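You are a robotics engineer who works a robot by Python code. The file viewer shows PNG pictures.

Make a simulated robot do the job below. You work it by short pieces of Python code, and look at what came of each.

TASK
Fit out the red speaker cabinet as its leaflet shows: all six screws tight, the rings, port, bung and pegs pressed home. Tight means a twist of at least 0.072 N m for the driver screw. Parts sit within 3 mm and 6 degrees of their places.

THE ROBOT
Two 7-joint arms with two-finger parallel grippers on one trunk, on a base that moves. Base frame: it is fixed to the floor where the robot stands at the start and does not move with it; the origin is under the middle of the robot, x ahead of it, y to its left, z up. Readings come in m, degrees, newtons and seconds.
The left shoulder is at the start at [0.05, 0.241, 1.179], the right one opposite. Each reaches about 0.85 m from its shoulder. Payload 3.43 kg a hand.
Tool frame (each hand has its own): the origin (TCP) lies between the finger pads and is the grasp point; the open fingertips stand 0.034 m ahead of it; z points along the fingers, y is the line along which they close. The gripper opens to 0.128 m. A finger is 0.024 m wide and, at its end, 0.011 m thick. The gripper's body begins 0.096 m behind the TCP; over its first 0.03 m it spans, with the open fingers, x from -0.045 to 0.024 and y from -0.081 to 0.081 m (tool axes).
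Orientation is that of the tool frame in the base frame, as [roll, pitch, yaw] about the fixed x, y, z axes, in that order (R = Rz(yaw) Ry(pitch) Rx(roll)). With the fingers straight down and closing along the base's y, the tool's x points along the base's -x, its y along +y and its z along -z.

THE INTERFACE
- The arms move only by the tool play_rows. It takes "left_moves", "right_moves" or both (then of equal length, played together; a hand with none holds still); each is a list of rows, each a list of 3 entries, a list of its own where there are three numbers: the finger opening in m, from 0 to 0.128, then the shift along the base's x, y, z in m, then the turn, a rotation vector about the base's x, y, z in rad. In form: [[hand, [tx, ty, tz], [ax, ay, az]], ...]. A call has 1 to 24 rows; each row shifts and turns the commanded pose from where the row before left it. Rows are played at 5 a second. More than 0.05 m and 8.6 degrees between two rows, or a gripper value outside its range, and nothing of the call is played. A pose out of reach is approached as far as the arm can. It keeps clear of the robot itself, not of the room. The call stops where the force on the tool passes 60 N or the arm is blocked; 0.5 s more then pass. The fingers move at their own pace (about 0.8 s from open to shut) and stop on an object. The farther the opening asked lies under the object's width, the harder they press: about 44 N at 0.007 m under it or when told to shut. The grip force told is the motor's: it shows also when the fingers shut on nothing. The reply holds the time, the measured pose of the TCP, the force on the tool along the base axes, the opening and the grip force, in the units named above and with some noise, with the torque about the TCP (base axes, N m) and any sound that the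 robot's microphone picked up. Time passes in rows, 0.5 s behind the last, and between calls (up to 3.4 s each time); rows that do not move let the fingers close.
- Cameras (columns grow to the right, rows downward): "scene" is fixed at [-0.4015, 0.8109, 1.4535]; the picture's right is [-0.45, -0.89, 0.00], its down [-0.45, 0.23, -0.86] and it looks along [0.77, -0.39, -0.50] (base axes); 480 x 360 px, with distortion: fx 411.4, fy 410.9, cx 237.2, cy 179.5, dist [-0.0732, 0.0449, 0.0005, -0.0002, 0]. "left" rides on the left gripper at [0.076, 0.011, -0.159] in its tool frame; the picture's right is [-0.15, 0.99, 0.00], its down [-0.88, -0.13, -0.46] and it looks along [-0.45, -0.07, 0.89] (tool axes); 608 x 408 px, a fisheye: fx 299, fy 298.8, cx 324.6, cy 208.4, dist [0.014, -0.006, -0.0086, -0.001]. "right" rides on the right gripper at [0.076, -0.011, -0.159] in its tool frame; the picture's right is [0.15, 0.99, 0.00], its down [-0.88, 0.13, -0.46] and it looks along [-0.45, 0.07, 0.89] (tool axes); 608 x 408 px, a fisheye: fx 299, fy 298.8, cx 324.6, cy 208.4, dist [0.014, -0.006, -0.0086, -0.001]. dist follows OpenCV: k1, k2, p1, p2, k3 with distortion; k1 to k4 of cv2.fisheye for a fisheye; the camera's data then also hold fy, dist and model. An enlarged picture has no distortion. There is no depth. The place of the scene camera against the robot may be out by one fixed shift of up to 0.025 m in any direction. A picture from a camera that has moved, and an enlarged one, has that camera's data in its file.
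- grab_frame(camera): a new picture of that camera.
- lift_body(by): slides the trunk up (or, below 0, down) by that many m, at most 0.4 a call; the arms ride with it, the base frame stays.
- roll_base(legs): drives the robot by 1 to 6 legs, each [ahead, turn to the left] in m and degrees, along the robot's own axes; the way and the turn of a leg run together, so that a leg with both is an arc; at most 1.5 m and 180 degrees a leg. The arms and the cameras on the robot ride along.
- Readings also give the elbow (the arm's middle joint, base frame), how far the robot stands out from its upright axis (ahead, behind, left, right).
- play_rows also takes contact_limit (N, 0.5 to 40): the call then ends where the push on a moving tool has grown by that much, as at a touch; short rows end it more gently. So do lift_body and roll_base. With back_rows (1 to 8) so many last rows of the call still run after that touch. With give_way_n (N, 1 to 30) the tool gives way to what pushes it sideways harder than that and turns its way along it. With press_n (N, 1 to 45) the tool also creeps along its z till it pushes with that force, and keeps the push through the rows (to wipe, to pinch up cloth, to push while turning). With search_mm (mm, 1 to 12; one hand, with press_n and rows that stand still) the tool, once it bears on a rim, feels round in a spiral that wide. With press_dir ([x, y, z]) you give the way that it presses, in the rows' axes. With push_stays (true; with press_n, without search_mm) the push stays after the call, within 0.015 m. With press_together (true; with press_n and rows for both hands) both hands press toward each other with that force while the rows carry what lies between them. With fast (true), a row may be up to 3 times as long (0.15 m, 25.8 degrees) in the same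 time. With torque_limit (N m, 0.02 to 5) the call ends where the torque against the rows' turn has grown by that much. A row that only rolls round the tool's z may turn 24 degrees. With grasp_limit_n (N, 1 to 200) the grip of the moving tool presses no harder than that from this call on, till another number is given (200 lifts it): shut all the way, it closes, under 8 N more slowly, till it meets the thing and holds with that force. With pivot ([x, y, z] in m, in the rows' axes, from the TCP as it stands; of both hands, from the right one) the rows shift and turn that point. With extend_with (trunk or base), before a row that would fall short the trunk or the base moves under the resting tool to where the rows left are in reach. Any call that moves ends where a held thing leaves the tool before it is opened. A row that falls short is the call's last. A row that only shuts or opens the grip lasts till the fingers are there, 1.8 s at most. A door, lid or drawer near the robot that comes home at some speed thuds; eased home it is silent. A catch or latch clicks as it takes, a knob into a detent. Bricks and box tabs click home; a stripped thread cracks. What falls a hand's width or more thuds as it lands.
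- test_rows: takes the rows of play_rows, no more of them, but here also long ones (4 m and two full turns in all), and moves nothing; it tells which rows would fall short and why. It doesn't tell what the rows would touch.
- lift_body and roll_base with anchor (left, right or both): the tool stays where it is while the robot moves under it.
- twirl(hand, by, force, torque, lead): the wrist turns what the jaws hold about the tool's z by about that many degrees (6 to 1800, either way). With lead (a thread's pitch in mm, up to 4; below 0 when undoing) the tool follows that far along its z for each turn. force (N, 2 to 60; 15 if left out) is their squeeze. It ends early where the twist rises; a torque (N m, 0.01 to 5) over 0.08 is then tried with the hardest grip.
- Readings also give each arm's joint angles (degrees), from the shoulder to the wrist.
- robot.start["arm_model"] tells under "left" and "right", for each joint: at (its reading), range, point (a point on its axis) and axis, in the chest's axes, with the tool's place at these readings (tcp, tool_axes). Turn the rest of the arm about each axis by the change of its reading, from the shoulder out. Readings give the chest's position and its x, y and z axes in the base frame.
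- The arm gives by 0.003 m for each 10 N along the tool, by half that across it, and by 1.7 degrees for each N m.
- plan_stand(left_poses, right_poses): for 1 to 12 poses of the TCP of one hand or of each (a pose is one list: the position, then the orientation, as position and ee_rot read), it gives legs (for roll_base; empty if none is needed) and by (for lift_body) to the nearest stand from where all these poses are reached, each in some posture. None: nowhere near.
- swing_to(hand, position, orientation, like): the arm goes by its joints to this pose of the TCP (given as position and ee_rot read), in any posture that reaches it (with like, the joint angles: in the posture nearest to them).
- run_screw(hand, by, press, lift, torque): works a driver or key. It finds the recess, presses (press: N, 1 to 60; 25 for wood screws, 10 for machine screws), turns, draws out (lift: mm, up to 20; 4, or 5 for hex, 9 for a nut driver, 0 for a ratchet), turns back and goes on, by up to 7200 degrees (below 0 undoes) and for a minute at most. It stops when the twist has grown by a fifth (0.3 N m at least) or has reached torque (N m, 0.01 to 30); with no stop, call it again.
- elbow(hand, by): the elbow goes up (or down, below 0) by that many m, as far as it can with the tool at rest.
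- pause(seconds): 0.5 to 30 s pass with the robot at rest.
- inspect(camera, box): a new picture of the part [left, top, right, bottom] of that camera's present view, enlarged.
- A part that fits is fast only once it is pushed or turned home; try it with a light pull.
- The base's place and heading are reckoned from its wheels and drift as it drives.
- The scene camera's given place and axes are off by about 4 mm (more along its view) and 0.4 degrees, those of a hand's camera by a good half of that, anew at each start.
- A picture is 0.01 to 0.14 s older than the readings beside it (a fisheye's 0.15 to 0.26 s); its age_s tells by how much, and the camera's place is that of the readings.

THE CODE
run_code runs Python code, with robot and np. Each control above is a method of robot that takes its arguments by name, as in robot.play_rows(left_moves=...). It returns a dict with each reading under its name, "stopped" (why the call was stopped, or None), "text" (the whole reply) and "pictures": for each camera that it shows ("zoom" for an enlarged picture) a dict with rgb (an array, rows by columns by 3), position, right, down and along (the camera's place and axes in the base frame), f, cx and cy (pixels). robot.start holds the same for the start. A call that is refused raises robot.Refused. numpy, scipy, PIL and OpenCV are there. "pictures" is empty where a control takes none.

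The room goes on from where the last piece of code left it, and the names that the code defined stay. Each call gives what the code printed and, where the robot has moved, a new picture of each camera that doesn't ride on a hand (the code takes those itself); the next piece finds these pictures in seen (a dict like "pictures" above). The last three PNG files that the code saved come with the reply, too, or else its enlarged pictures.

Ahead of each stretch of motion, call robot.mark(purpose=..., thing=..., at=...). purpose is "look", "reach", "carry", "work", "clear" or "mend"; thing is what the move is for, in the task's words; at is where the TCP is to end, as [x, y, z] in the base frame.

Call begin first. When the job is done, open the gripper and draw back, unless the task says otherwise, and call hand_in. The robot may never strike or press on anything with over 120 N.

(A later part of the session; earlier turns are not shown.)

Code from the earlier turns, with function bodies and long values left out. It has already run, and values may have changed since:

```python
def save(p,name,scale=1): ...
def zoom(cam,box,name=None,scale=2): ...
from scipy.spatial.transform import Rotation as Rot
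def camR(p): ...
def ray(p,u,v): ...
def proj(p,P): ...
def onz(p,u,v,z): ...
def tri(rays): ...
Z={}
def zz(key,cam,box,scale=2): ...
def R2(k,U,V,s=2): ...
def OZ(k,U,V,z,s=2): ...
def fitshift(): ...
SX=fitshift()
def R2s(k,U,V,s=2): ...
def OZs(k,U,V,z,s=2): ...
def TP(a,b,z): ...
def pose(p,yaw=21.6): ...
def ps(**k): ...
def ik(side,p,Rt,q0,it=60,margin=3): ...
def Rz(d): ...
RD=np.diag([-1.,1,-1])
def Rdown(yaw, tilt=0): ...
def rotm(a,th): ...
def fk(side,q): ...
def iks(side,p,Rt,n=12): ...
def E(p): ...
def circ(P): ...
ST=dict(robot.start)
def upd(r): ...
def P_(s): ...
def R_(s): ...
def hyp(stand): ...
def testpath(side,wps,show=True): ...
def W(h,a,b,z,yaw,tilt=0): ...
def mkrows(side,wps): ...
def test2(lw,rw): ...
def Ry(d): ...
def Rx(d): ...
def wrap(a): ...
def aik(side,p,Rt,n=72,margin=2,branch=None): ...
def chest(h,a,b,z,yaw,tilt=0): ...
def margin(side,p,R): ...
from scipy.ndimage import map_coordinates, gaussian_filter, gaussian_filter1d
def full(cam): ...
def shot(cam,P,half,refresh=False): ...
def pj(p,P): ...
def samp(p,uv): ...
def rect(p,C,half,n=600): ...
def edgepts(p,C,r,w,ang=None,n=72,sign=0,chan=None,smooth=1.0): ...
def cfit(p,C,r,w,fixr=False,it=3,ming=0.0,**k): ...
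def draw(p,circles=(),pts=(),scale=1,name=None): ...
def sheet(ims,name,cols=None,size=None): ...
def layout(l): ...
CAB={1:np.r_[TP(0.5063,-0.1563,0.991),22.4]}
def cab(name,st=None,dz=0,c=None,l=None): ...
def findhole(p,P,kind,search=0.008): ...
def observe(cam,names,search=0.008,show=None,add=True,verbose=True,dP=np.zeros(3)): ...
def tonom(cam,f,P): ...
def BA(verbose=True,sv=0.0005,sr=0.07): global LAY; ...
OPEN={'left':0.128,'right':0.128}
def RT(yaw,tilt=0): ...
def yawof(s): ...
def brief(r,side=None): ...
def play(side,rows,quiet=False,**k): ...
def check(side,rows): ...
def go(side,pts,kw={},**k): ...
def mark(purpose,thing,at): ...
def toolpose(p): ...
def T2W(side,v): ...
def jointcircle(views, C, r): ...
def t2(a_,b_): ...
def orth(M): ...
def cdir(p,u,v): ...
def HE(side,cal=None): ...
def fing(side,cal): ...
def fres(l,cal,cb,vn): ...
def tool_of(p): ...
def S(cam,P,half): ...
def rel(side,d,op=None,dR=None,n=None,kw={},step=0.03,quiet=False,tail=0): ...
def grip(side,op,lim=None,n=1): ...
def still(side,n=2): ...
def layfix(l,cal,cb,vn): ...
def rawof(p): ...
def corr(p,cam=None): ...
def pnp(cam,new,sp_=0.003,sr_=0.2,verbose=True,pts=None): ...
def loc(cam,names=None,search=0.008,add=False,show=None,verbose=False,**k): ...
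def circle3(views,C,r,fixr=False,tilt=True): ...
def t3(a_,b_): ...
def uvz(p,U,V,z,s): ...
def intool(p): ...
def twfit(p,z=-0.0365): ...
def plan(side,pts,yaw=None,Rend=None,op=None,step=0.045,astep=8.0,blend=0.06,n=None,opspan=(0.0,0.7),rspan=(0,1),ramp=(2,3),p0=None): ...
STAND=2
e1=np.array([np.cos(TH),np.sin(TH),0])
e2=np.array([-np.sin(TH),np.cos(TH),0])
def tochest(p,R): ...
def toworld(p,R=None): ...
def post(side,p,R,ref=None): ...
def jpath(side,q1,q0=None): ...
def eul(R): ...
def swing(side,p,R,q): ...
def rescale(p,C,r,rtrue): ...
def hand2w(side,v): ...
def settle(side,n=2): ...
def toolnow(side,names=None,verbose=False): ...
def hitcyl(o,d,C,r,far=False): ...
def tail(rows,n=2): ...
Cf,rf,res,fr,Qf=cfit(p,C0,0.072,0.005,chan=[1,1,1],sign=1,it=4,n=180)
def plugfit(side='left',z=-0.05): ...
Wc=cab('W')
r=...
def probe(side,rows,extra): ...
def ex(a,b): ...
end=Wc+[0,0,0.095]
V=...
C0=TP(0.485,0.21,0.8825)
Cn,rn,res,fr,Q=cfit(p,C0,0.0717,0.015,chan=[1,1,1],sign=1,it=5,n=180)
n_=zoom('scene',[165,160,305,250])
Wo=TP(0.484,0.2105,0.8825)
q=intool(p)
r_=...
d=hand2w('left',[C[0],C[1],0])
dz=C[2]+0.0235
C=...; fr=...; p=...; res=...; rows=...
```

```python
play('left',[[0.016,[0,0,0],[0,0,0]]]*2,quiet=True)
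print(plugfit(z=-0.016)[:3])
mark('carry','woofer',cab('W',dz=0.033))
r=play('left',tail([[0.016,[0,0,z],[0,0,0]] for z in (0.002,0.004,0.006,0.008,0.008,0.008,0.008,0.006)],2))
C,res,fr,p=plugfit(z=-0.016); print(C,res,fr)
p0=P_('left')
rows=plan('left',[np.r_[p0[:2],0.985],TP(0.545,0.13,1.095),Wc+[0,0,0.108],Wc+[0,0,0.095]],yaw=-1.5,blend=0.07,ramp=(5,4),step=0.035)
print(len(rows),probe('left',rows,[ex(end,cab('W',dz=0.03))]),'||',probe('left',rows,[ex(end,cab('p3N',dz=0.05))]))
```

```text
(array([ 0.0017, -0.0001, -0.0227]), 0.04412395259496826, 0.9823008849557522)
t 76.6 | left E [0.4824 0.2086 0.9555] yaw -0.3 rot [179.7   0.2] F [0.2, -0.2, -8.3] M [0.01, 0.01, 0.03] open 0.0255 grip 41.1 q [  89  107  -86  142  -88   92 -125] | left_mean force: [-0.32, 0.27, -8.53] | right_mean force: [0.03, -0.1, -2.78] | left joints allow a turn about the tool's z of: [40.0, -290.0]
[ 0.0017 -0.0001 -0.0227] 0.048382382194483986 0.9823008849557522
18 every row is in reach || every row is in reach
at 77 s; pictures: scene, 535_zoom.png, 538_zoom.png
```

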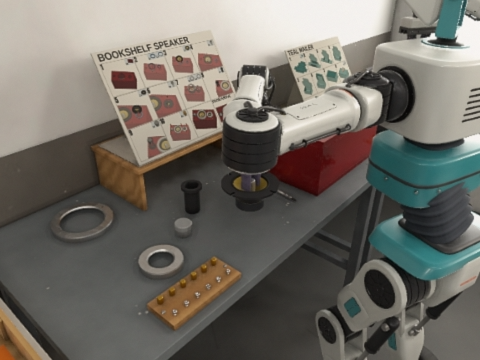

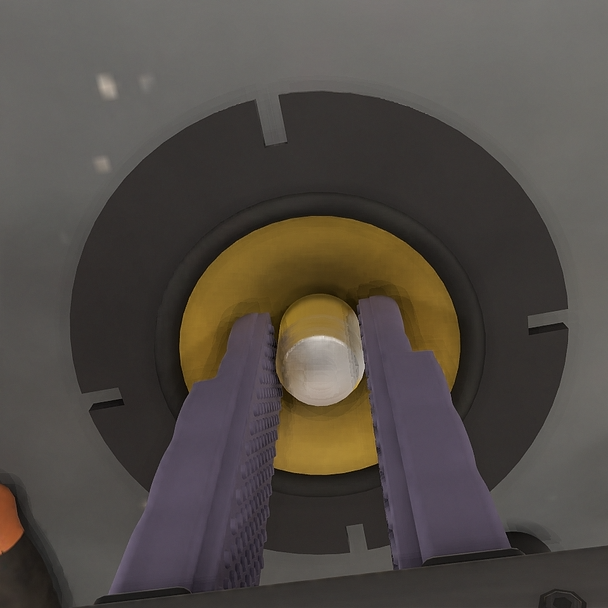

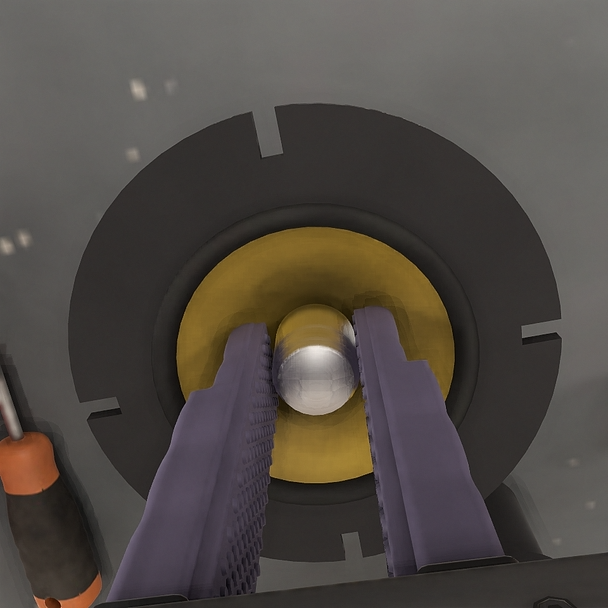

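```python
def slotang(p,C,a0,rr=(0.063,0.069),span=7,chan=[1,1,1]):
    a=np.radians(np.arange(a0-span,a0+span,0.02)); out=[]
    for r_ in np.linspace(*rr,7):
        P=C+r_*np.c_[np.cos(a),np.sin(a),0*a]; I=samp(p,pj(p,P)); g=gaussian_filter1d(I@np.array(chan,float),5,order=1,mode='nearest')
        i,j=g.argmax(),g.argmin(); out.append((np.degrees((a[i]+a[j])/2),(a[j]-a[i])*r_*1000))
    return np.median(out,axis=0)
q=intool(p); sN=slotang(q,C,180); sF=slotang(q,C,0); print(sN,sF); WH=C; WA=((sN[0]-180)+sF[0])/2; print(WA)
rows=plan('left',[np.r_[p0[:2],0.985],TP(0.545,0.13,1.095),Wc+[0,0,0.108],Wc+[0,0,0.095]],yaw=-WA,blend=0.07,ramp=(5,4),step=0.035)
r=play('left',tail(rows,3))
save(full('left'),'L.png',1.5)
if not r['stopped']:
    print(loc('left',add=True)); C,res,fr,p=plugfit(z=-0.016); print(C,res,fr)
    tp,tR=tool_of(p); print('off',E(tp+tR@RD@WH-Wc),Rot.from_matrix(tR).as_euler('xyz',degrees=True)); Z['w3']=p; save(p,'a.png',1.5)
    print(loc('right')); save(S('right',Wc+[0,0,0.04],0.09),'b.png',1.5)
```

```text
[181.72     5.5983] [2.22   5.5522]
1.9700000000021323
t 80.8 | left E [ 0.5069 -0.1631  1.0857] yaw -1.5 rot [180.   -0.3] F [-0.6, 0.0, -8.4] M [0.0, 0.01, 0.01] open 0.0254 grip 41.6 q [108  22 -84 103 -71  98 -79] | left_mean force: [-0.08, -0.15, -8.58] | right_mean force: [0.04, -0.01, -2.49] | left joints allow a turn about the tool's z of: [90.0, -290.0]
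left pnp n 7 dt [ 1.4  0.4 -0.3] dr [-0.05 -0.05  0.14] max res 1.1
['tN', 'tF', 'p1N', 'p1F', 'p2N', 'p3N', 'p3F']
[ 0.0018 -0.0001 -0.0282] 0.05419092067285303 0.897196261682243
off [0.0029 0.0012 0.0734] [-179.9899   -0.1352 -159.7881]
right pnp n 8 dt [ 0.6  2.2 -0.2] dr [-0.09  0.07  0.16] max res 1.1
['wF', 'wR', 'tN', 'tF', 'p2N', 'p2F', 'p3N', 'p3F']
at 81 s; pictures: scene, L.png, a.png, b.png
```

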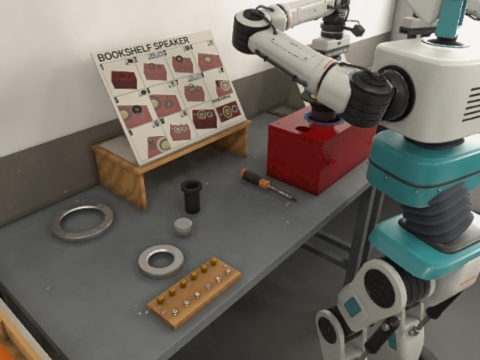

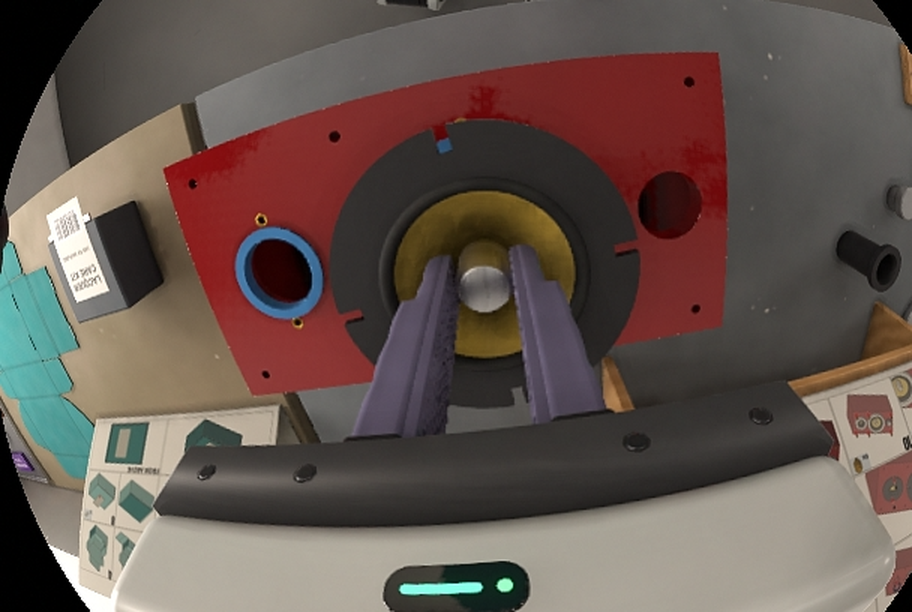

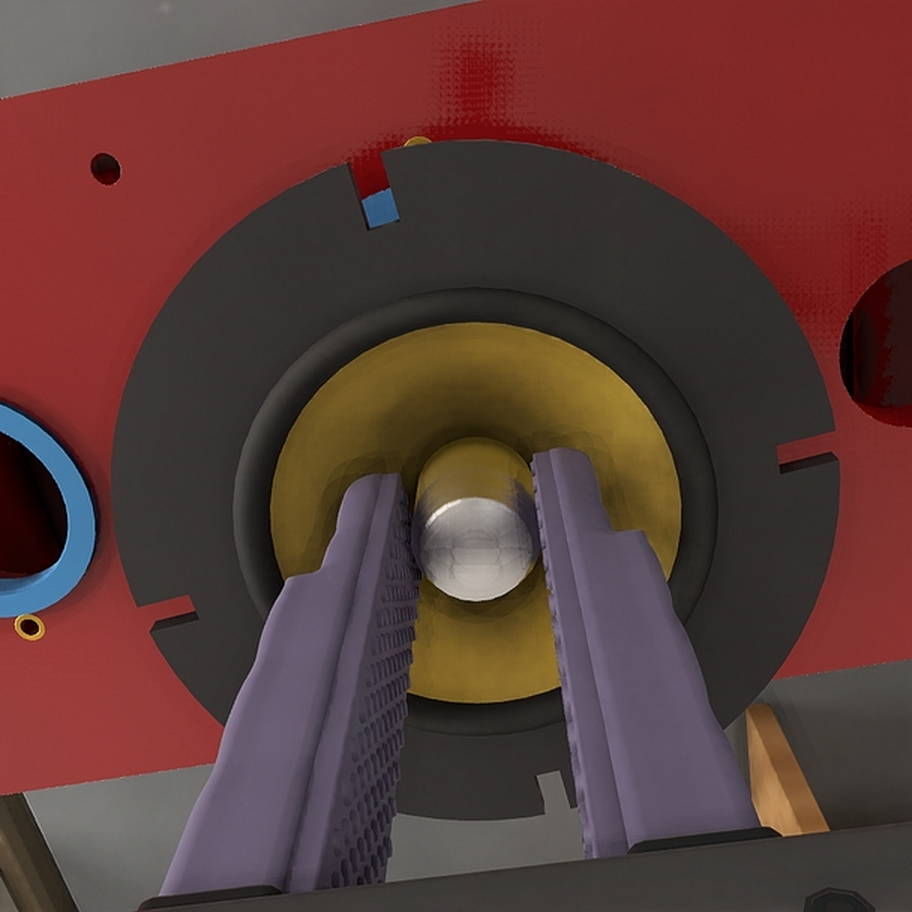

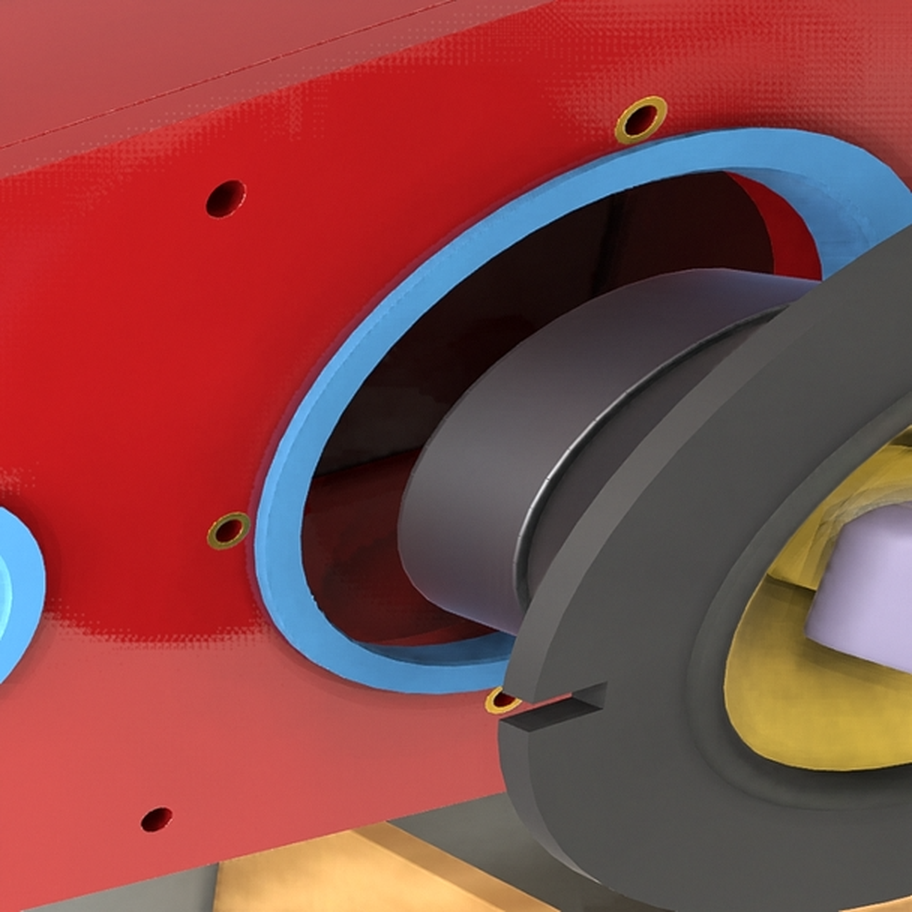

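```python
def woofer(z0=-0.028,a0=6):
    p=S('left',T2W('left',[0,0,-z0]),0.08); q=intool(p)
    ang=a0+np.r_[np.arange(98,172,1.5),np.arange(188,262,1.5),np.arange(-40,-8,1.5),np.arange(8,40,1.5),np.arange(60,82,1.5),np.arange(278,300,1.5)]
    C,r_,res,fr,Q=cfit(q,np.array([0.0017,0,z0]),0.0717,0.005,chan=[1,0,0],sign=1,it=4,ang=ang); C=rescale(q,C,r_,0.0717)
    sN=slotang(q,C,180+a0,rr=(0.066,0.070),chan=[1,0,0]); sF=slotang(q,C,a0,rr=(0.063,0.069),chan=[1,0,0])
    tp,tR=tool_of(p); Cw=tp+tR@RD@C; hy=np.degrees(np.arctan2(-tR[1,0],-tR[0,0]))-CAB[STAND][3]
    print('in hand',C,'fit %.2f %.2f'%(res,fr),sN,sF,'off',E(Cw-cab('W')),'hand yaw %.2f'%hy)
    return C,Cw-cab('W'),hy+sN[0]-180,p
C,off,ang,p=woofer(); print(ang)
n=10; d=np.array([-off[0],-off[1],0])
rows=[[0.016,list(map(float,d/5*(i<5)+[0,0,-(off[2]-0.022)/n])),[0,0,float(-np.radians(ang)/n)]] for i in range(n)]
r=play('left',tail(rows,2),contact_limit=6)
loc('left'); C,off,ang,p=woofer(C[2]); print(ang); save(p,'a.png',1.5)
loc('right'); save(S('right',Wc+[0,0,0.02],0.09),'b.png',1.5)
```

```text
in hand [ 0.0018 -0.     -0.0281] fit 0.03 0.99 [186.41     5.6632] [10.05   -2.0954] off [0.003  0.0013 0.068 ] hand yaw -1.50
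4.909544467166285
t 83.4 | left E [ 0.5014 -0.164   1.0379] yaw -6.2 rot [179.8  -0.5] F [0.3, 0.5, -7.8] M [-0.02, -0.01, -0.03] open 0.0254 grip 40.8 q [103  23 -87 106 -76  94 -82] | left_mean force: [0.13, 0.59, -8.84] | right_mean force: [0.11, -0.39, -2.56] | left joints allow a turn about the tool's z of: [90.0, -290.0]
left pnp n 8 dt [ 1.8  1.2 -0.4] dr [0.03 0.05 0.23] max res 1.7
in hand [ 0.0017 -0.     -0.028 ] fit 0.13 0.72 [186.67     0.5934] [10.35   -2.6033] off [-0.0002  0.0008  0.0213] hand yaw -6.15
0.5151114031524173
right pnp n 7 dt [ 1.   2.  -0.4] dr [-0.04  0.12  0.17] max res 0.9
at 83 s; pictures: scene, a.png, b.png
```

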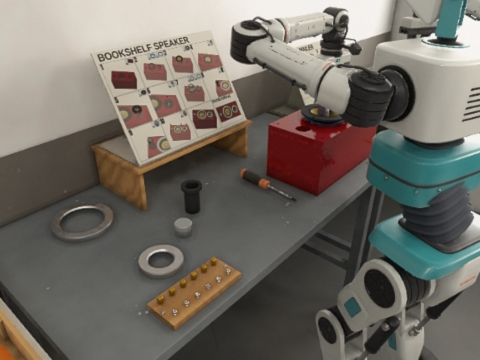

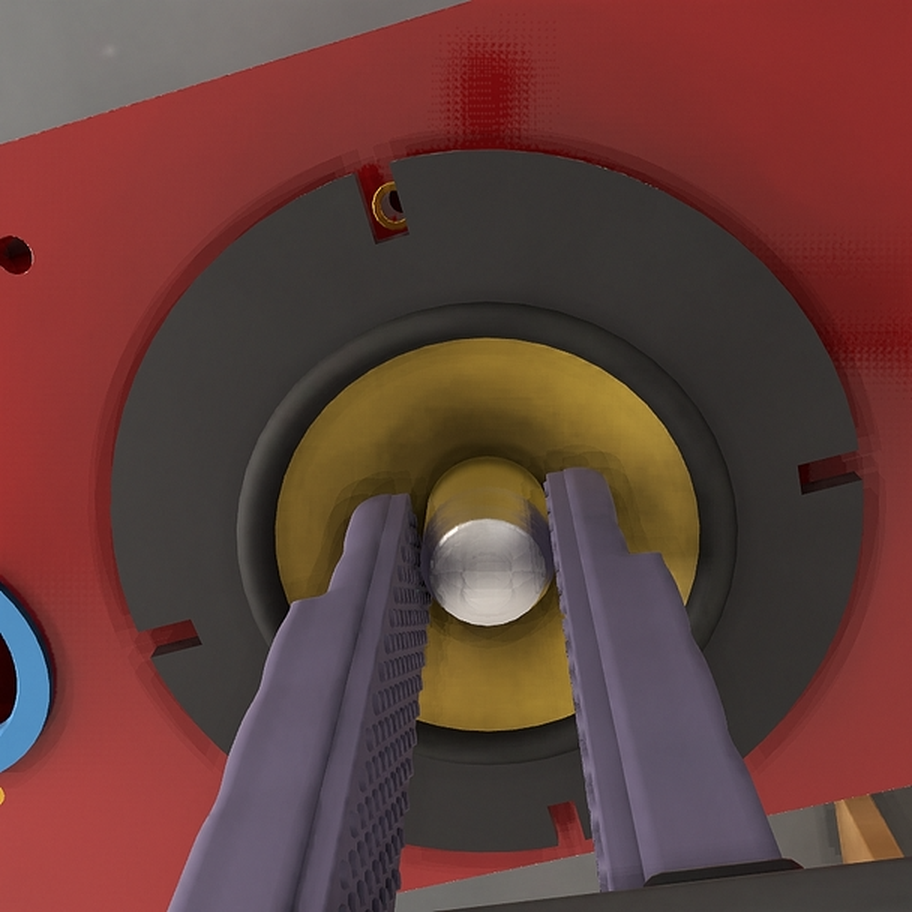

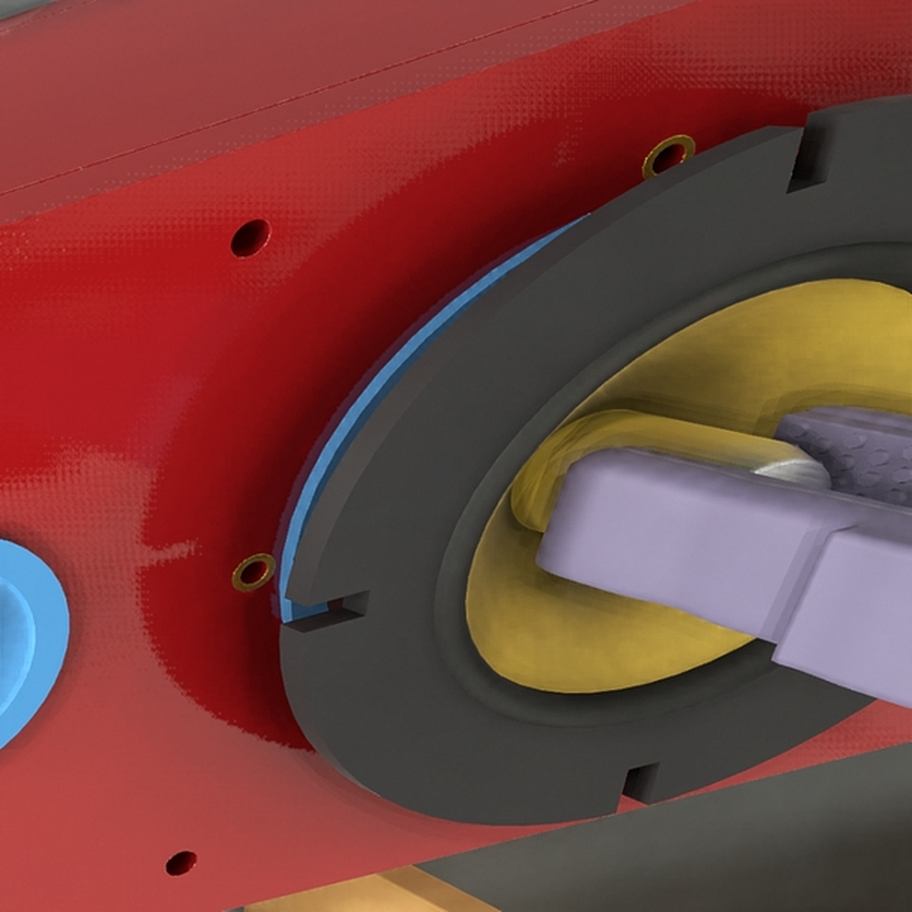

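```python
q=intool(p); WH=np.array([0.0018,0,-0.0281])
def hp(U,V,z,s=1.5): return onz(q,(U+.5)/s-.5,(V+.5)/s-.5,z)
for nme,pp_ in dict(Nin=[(374,243),(409,234)],Nout=[(354,174),(391,161)],Fin=[(549,807),(574,801)],Lin=[(798,465),(801,493)],Rin=[(192,618),(201,644)]).items():
    m=np.mean([hp(*x,WH[2]) for x in pp_],0)-WH; print(nme,np.hypot(*m[:2]),np.degrees(np.arctan2(m[1],m[0])))
WA=6.4
def wstate():
    tp,tR=toolnow('left'); hy=np.degrees(np.arctan2(-tR[1,0],-tR[0,0]))-CAB[STAND][3]; off=tp+tR@RD@WH-cab('W')
    print('off',E(off)*1000,'angle %.2f'%(hy+WA),'tilt',np.degrees(E(np.cross([0,0,-1],tR[:,2])))[:2]); return off,hy+WA,tR
off,ang,tR=wstate()
rows=[[0.016,[float(-off[0]/2),float(-off[1]/2),-0.003],[0,0,float(-np.radians(ang)/2)]]]*2+[[0.016,[0,0,-0.0025],[0,0,0]]]*2
r=play('left',tail(rows,2),contact_limit=4)
off,ang,tR=wstate()
sheet([draw(S('left',cab(n_,dz=0.005),0.012)) for n_ in ['wN','wF','wL','wR']],'a.png',cols=2)
```

```text
Nin 0.06031781105833624 -173.2125471041548
Nout 0.07153712740336443 -173.49801895437648
Fin 0.06067193174680714 6.8820706542859265
Lin 0.06038652071902201 96.67988628084713
Rin 0.06026298958994342 -83.31042325918897
off [-0.1426  0.8055 21.1449] angle 0.24 tilt [0.1221 0.4166]
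t 84.8 | left E [ 0.5034 -0.1638  1.0273] yaw -6.7 rot [-179.8   -0.1] F [-0.1, 0.7, -8.8] M [-0.01, 0.01, 0.01] open 0.0254 grip 40.5 q [102  23 -88 107 -78  93 -82] | left_mean force: [-0.32, 0.04, -8.36] | right_mean force: [0.24, -0.11, -3.19] | left joints allow a turn about the tool's z of: [90.0, -290.0]
off [ 0.1348 -0.298  10.1917] angle -0.28 tilt [-0.1862  0.126 ]
at 85 s; pictures: scene, a.png
```

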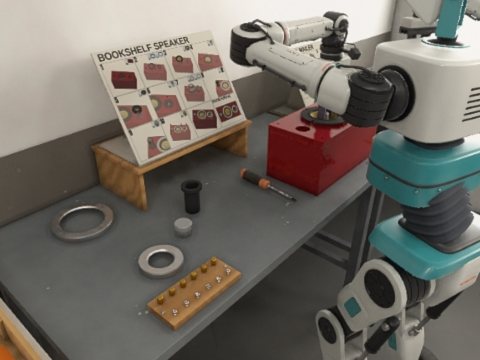

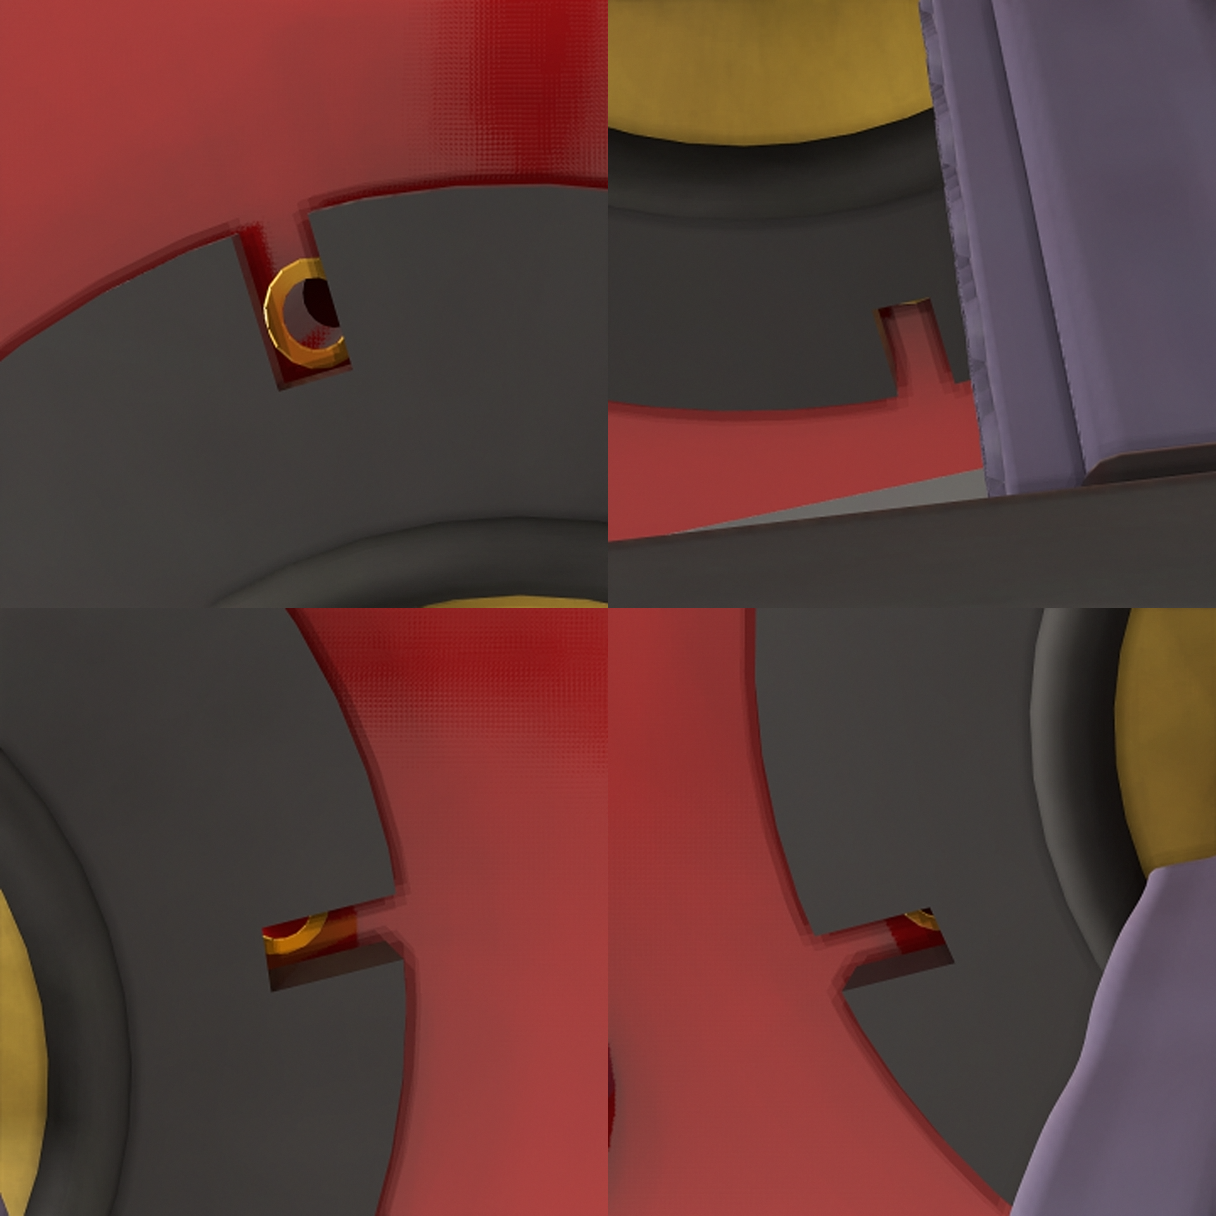

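```python
pN=S('left',cab('wN',dz=0.005),0.012); zt_=cab('W')[2]+off[2]
print('N',[np.round(E(onz(pN,u,v,zt_)-cab('wN'))[:2]*1000,2) for u,v in [(233,236),(309,213),(279,390),(352,369)]])
pF=S('left',cab('wF',dz=0.005),0.012); print('F',[np.round(E(onz(pF,u-608,v,zt_)-cab('wF'))[:2]*1000,2) for u,v in [(874,309),(931,298),(897,397),(955,384)]])
pL=S('left',cab('wL',dz=0.005),0.012); print('L',[np.round(E(onz(pL,u,v-608,zt_)-cab('wL'))[:2]*1000,2) for u,v in [(262,929),(395,895),(272,992),(404,958)]])
pR=S('left',cab('wR',dz=0.005),0.012); print('R',[np.round(E(onz(pR,u-608,v-608,zt_)-cab('wR'))[:2]*1000,2) for u,v in [(931,907),(813,938),(954,963),(842,992)]])
```

```text
N [array([-7.36, -3.19]), array([-7.36,  2.79]), array([ 3.93, -3.26]), array([3.95, 2.62])]
F [array([-3.57, -3.  ]), array([-3.39,  2.82]), array([ 7.81, -3.38]), array([7.74, 2.73])]
L [array([-2.59, -3.97]), array([-2.63,  7.24]), array([ 3.26, -3.9 ]), array([3.17, 7.37])]
R [array([-2.57,  3.37]), array([-2.46, -8.32]), array([3.37, 3.17]), array([ 3.47, -8.04])]
at 85 s; pictures: 629_zoom.png, 630_zoom.png, 631_zoom.png
```

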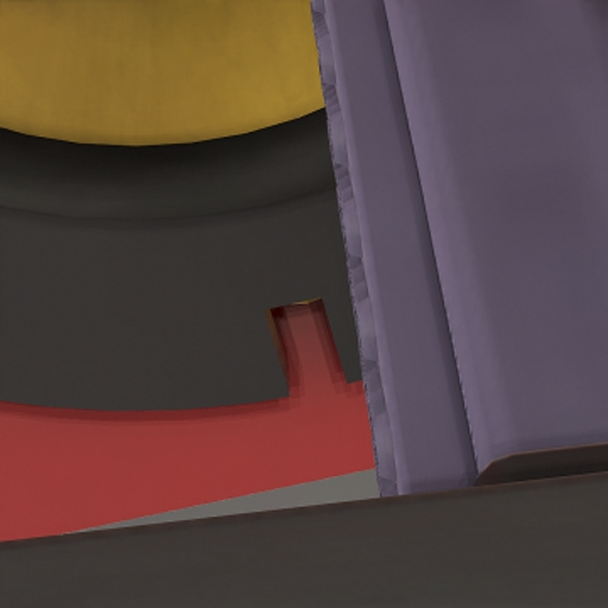

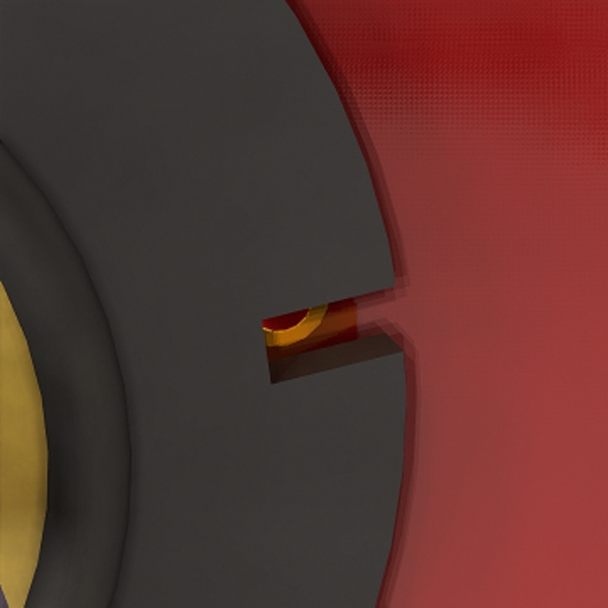

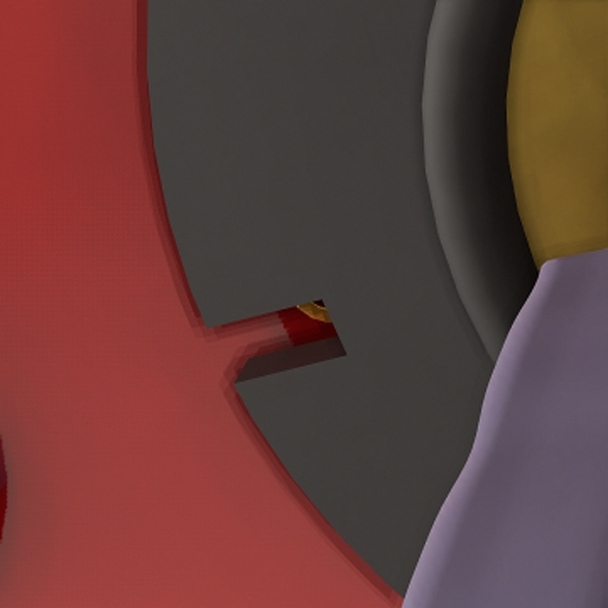

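```python
d=-0.00025*e1+0.0002*e2
rows=[[0.016,[float(d[0]),float(d[1]),-0.0012],[0,0,0]]]+[[0.016,[0,0,-0.0012],[0,0,0]]]*6
r=play('left',rows,contact_limit=8)
settle('left'); print(ST['left_ft_force'])
off,ang,tR=wstate(); C,off2,ang2,p=woofer(-0.028)
sheet([draw(S('left',cab(n_,dz=0.005),0.012)) for n_ in ['wN','wF','wL','wR']],'a.png',cols=2)
loc('right'); save(S('right',Wc+[0,0,0.0],0.09),'b.png',1.5)
```

```text
t 86.5 | left E [ 0.5042 -0.1642  1.0247] yaw -6.8 rot [-179.9   -0.1] F [0.1, -0.1, -7.3] M [0.01, -0.02, -0.01] open 0.0254 grip 41.0 q [101  23 -88 107 -78  93 -82] | left joints allow a turn about the tool's z of: [90.0, -290.0] | stopped in row 6 (left hand): the force on the tool changed by as much as was asked; the commanded pose now lies on the row's line, as far along as the tool got | STOPPED: stopped in row 6 (left hand): the force on the tool changed by as much as was asked; the commanded pose now lies on the row's line, as far along as the tool got
[1.4, 0.6, -5.6]
off [ 0.0954 -0.6389  7.7881] angle -0.16 tilt [-0.0342 -0.0299]
in hand [-0.001   0.0013 -0.0243] fit 0.31 0.49 [187.07    1.198] [ 9.2    -2.4127] off [-0.0025  0.001   0.0116] hand yaw -6.56
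right pnp n 6 dt [ 0.7  1.7 -0.5] dr [0.01 0.09 0.15] max res 1.3
at 87 s; pictures: scene, a.png, b.png
```

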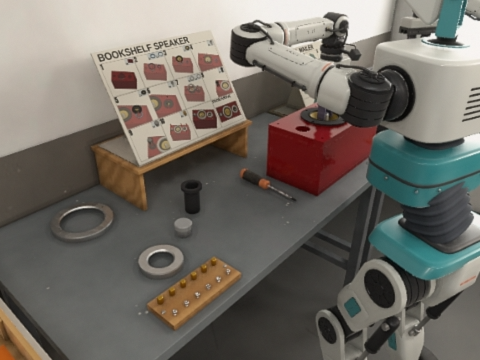

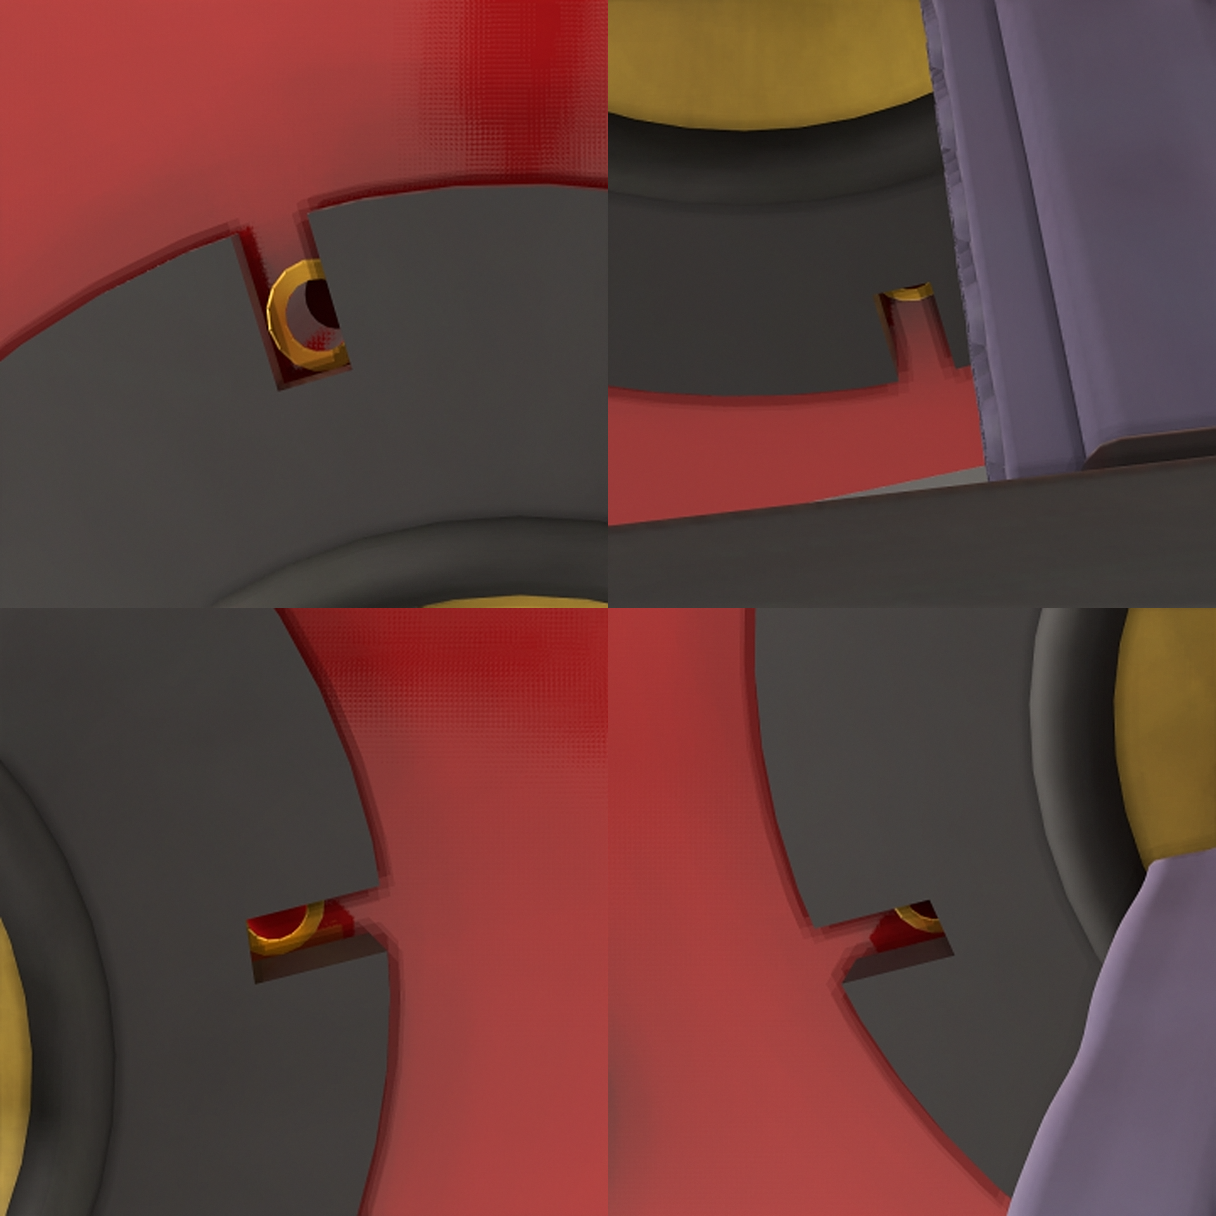

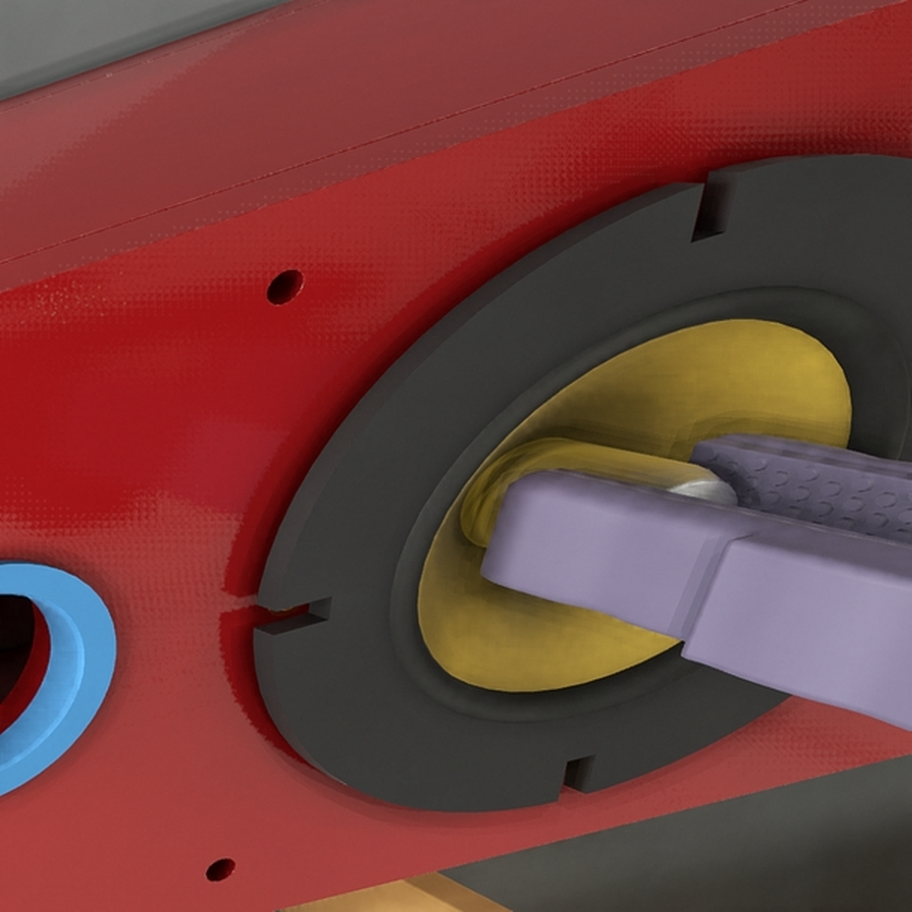

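```python
WA=6.7
d=0.0007*e2
play('left',tail([[0.016,[float(d[0]),float(d[1]),0.0],[0,0,float(np.radians(-0.1))]]],3))
off,ang,tR=wstate()
```

```text
t 87.9 | left E [ 0.5028 -0.1628  1.0246] yaw -6.8 rot [-179.9   -0.1] F [0.1, 0.9, -7.3] M [0.01, -0.04, 0.06] open 0.0254 grip 40.5 q [101  23 -88 107 -78  93 -82] | left_mean force: [-0.16, -0.14, -7.99] | right_mean force: [-0.02, 0.11, -2.91] | left joints allow a turn about the tool's z of: [90.0, -290.0]
off [-0.9237 -0.1133  7.865 ] angle 0.06 tilt [0.0272 0.0686]
at 88 s; pictures: scene, 674_zoom.png, 675_zoom.png, 676_zoom.png
```

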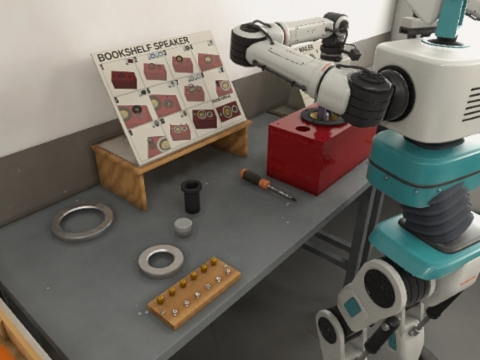

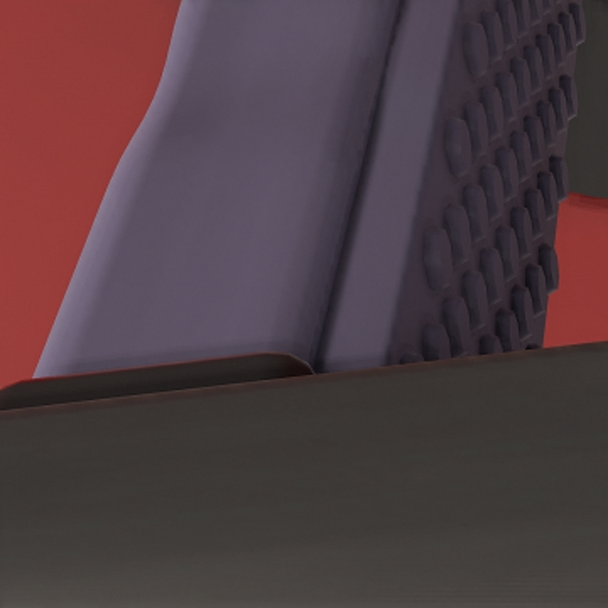

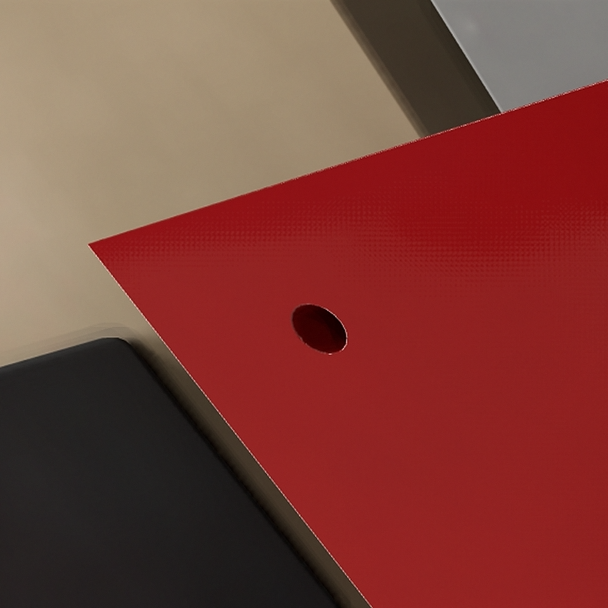

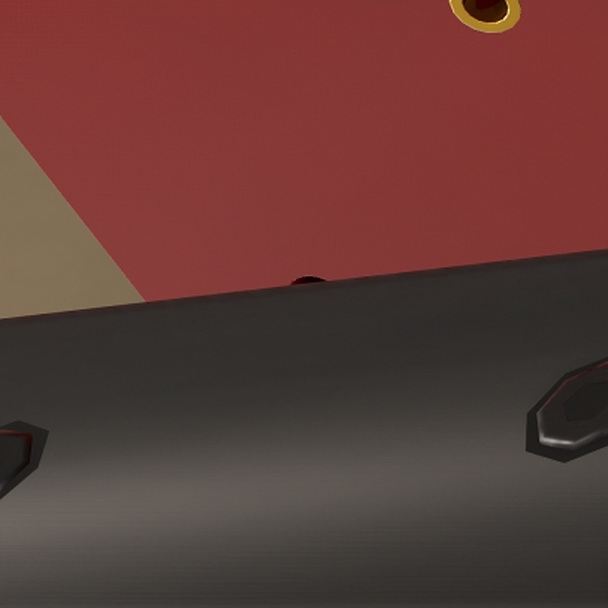

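```python
for k in range(3):
    o=E(off)+[0.0002,0,0]
    if max(abs(o[0]),abs(o[1]))+abs(np.radians(ang))*0.064<0.00045: break
    d=-0.8*(o[0]*e1+o[1]*e2)
    play('left',tail([[0.016,[float(d[0]),float(d[1]),0.0],[0,0,0]]],2),quiet=True)
    off,ang,tR=wstate()
print(ST['left_ft_force'])
sheet([draw(S('left',cab(n_,dz=0.005),0.012)) for n_ in ['wN','wF','wL','wR']],'a.png',cols=2)
```

```text
off [-0.659  -0.1363  7.927 ] angle 0.10 tilt [0.0148 0.0492]
off [-0.118   1.2188  8.164 ] angle 0.10 tilt [-0.0138  0.0419]
off [ 0.1593 -0.4293  7.7908] angle 0.10 tilt [-0.0121 -0.0108]
[-0.4, 0.5, -6.6]
at 90 s; pictures: scene, a.png
```

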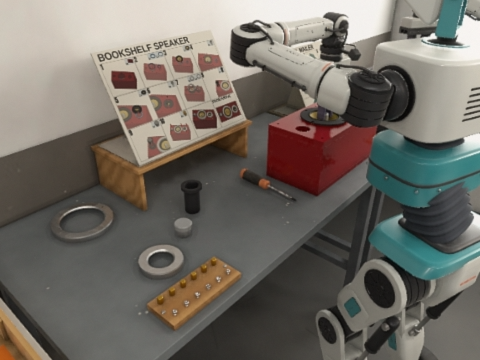

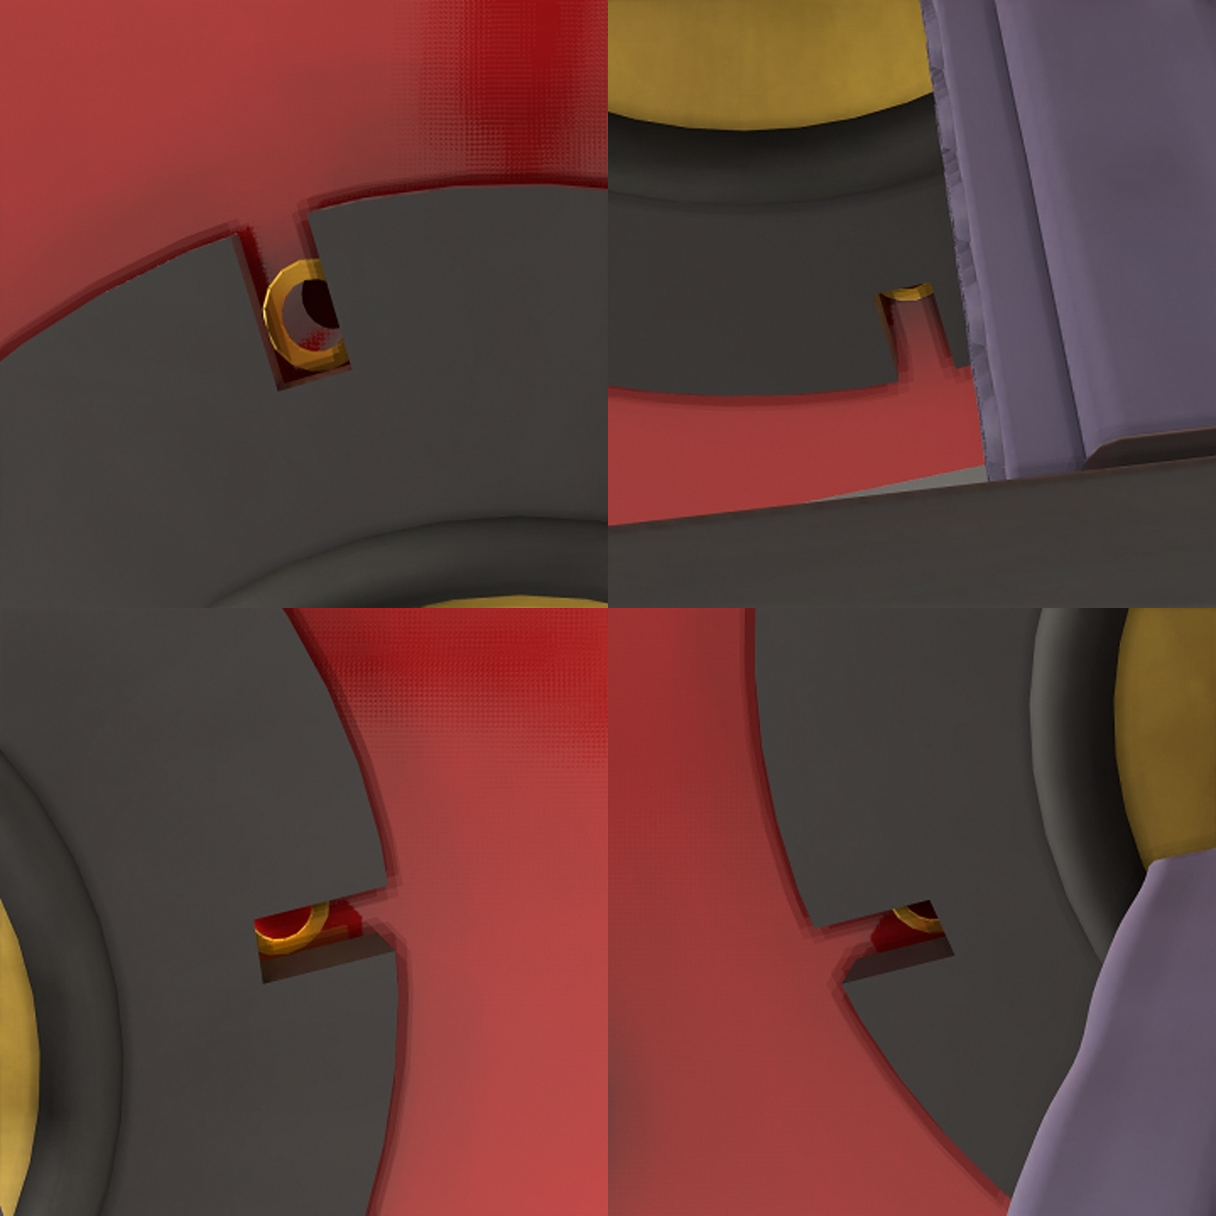

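```python
f_=Z['Sa']['f']; o=Z['Sa']['position']+SX[:3]
def size(px,P): q=camR(Z['Sa']).T@(np.array(P)-o); return px/2/f_*q[2]*1000
print('head',size(35,[0.175,0.585,0.846]),'shank',size(17,[0.175,0.585,0.84]),'peg',size(50,[0.21,0.6,0.85]),'pegh',size(70-27,[0.21,0.6,0.85])/np.cos(np.radians(42)))
mark('clear','woofer',P_('left')+[0,0,0.04])
play('left',[[0.034,[0,0,0],[0,0,0]]]*2,quiet=True)
settle('left',1)
loc('left'); 
zt_=cab('W')[2]+0.0075
ps4=[S('left',cab(n_,dz=0.005),0.012) for n_ in ['wN','wF','wL','wR']]
sheet([draw(p,[(cab(n_,dz=0.0075),0.00295)]) for p,n_ in zip(ps4,['wN','wF','wL','wR'])],'a.png',cols=2)
print(ST['left_ft_force'],ST['left_opening'])
```

```text
head 8.891645465720677 shank 4.3347717187221555 peg 13.000310994656571 pegh 15.044533813745494
left pnp n 7 dt [ 0.7  1.1 -0.1] dr [-0.01  0.06  0.07] max res 0.9
[-0.7, 0.1, 0.1] 0.0342
at 92 s; pictures: scene, a.png
```

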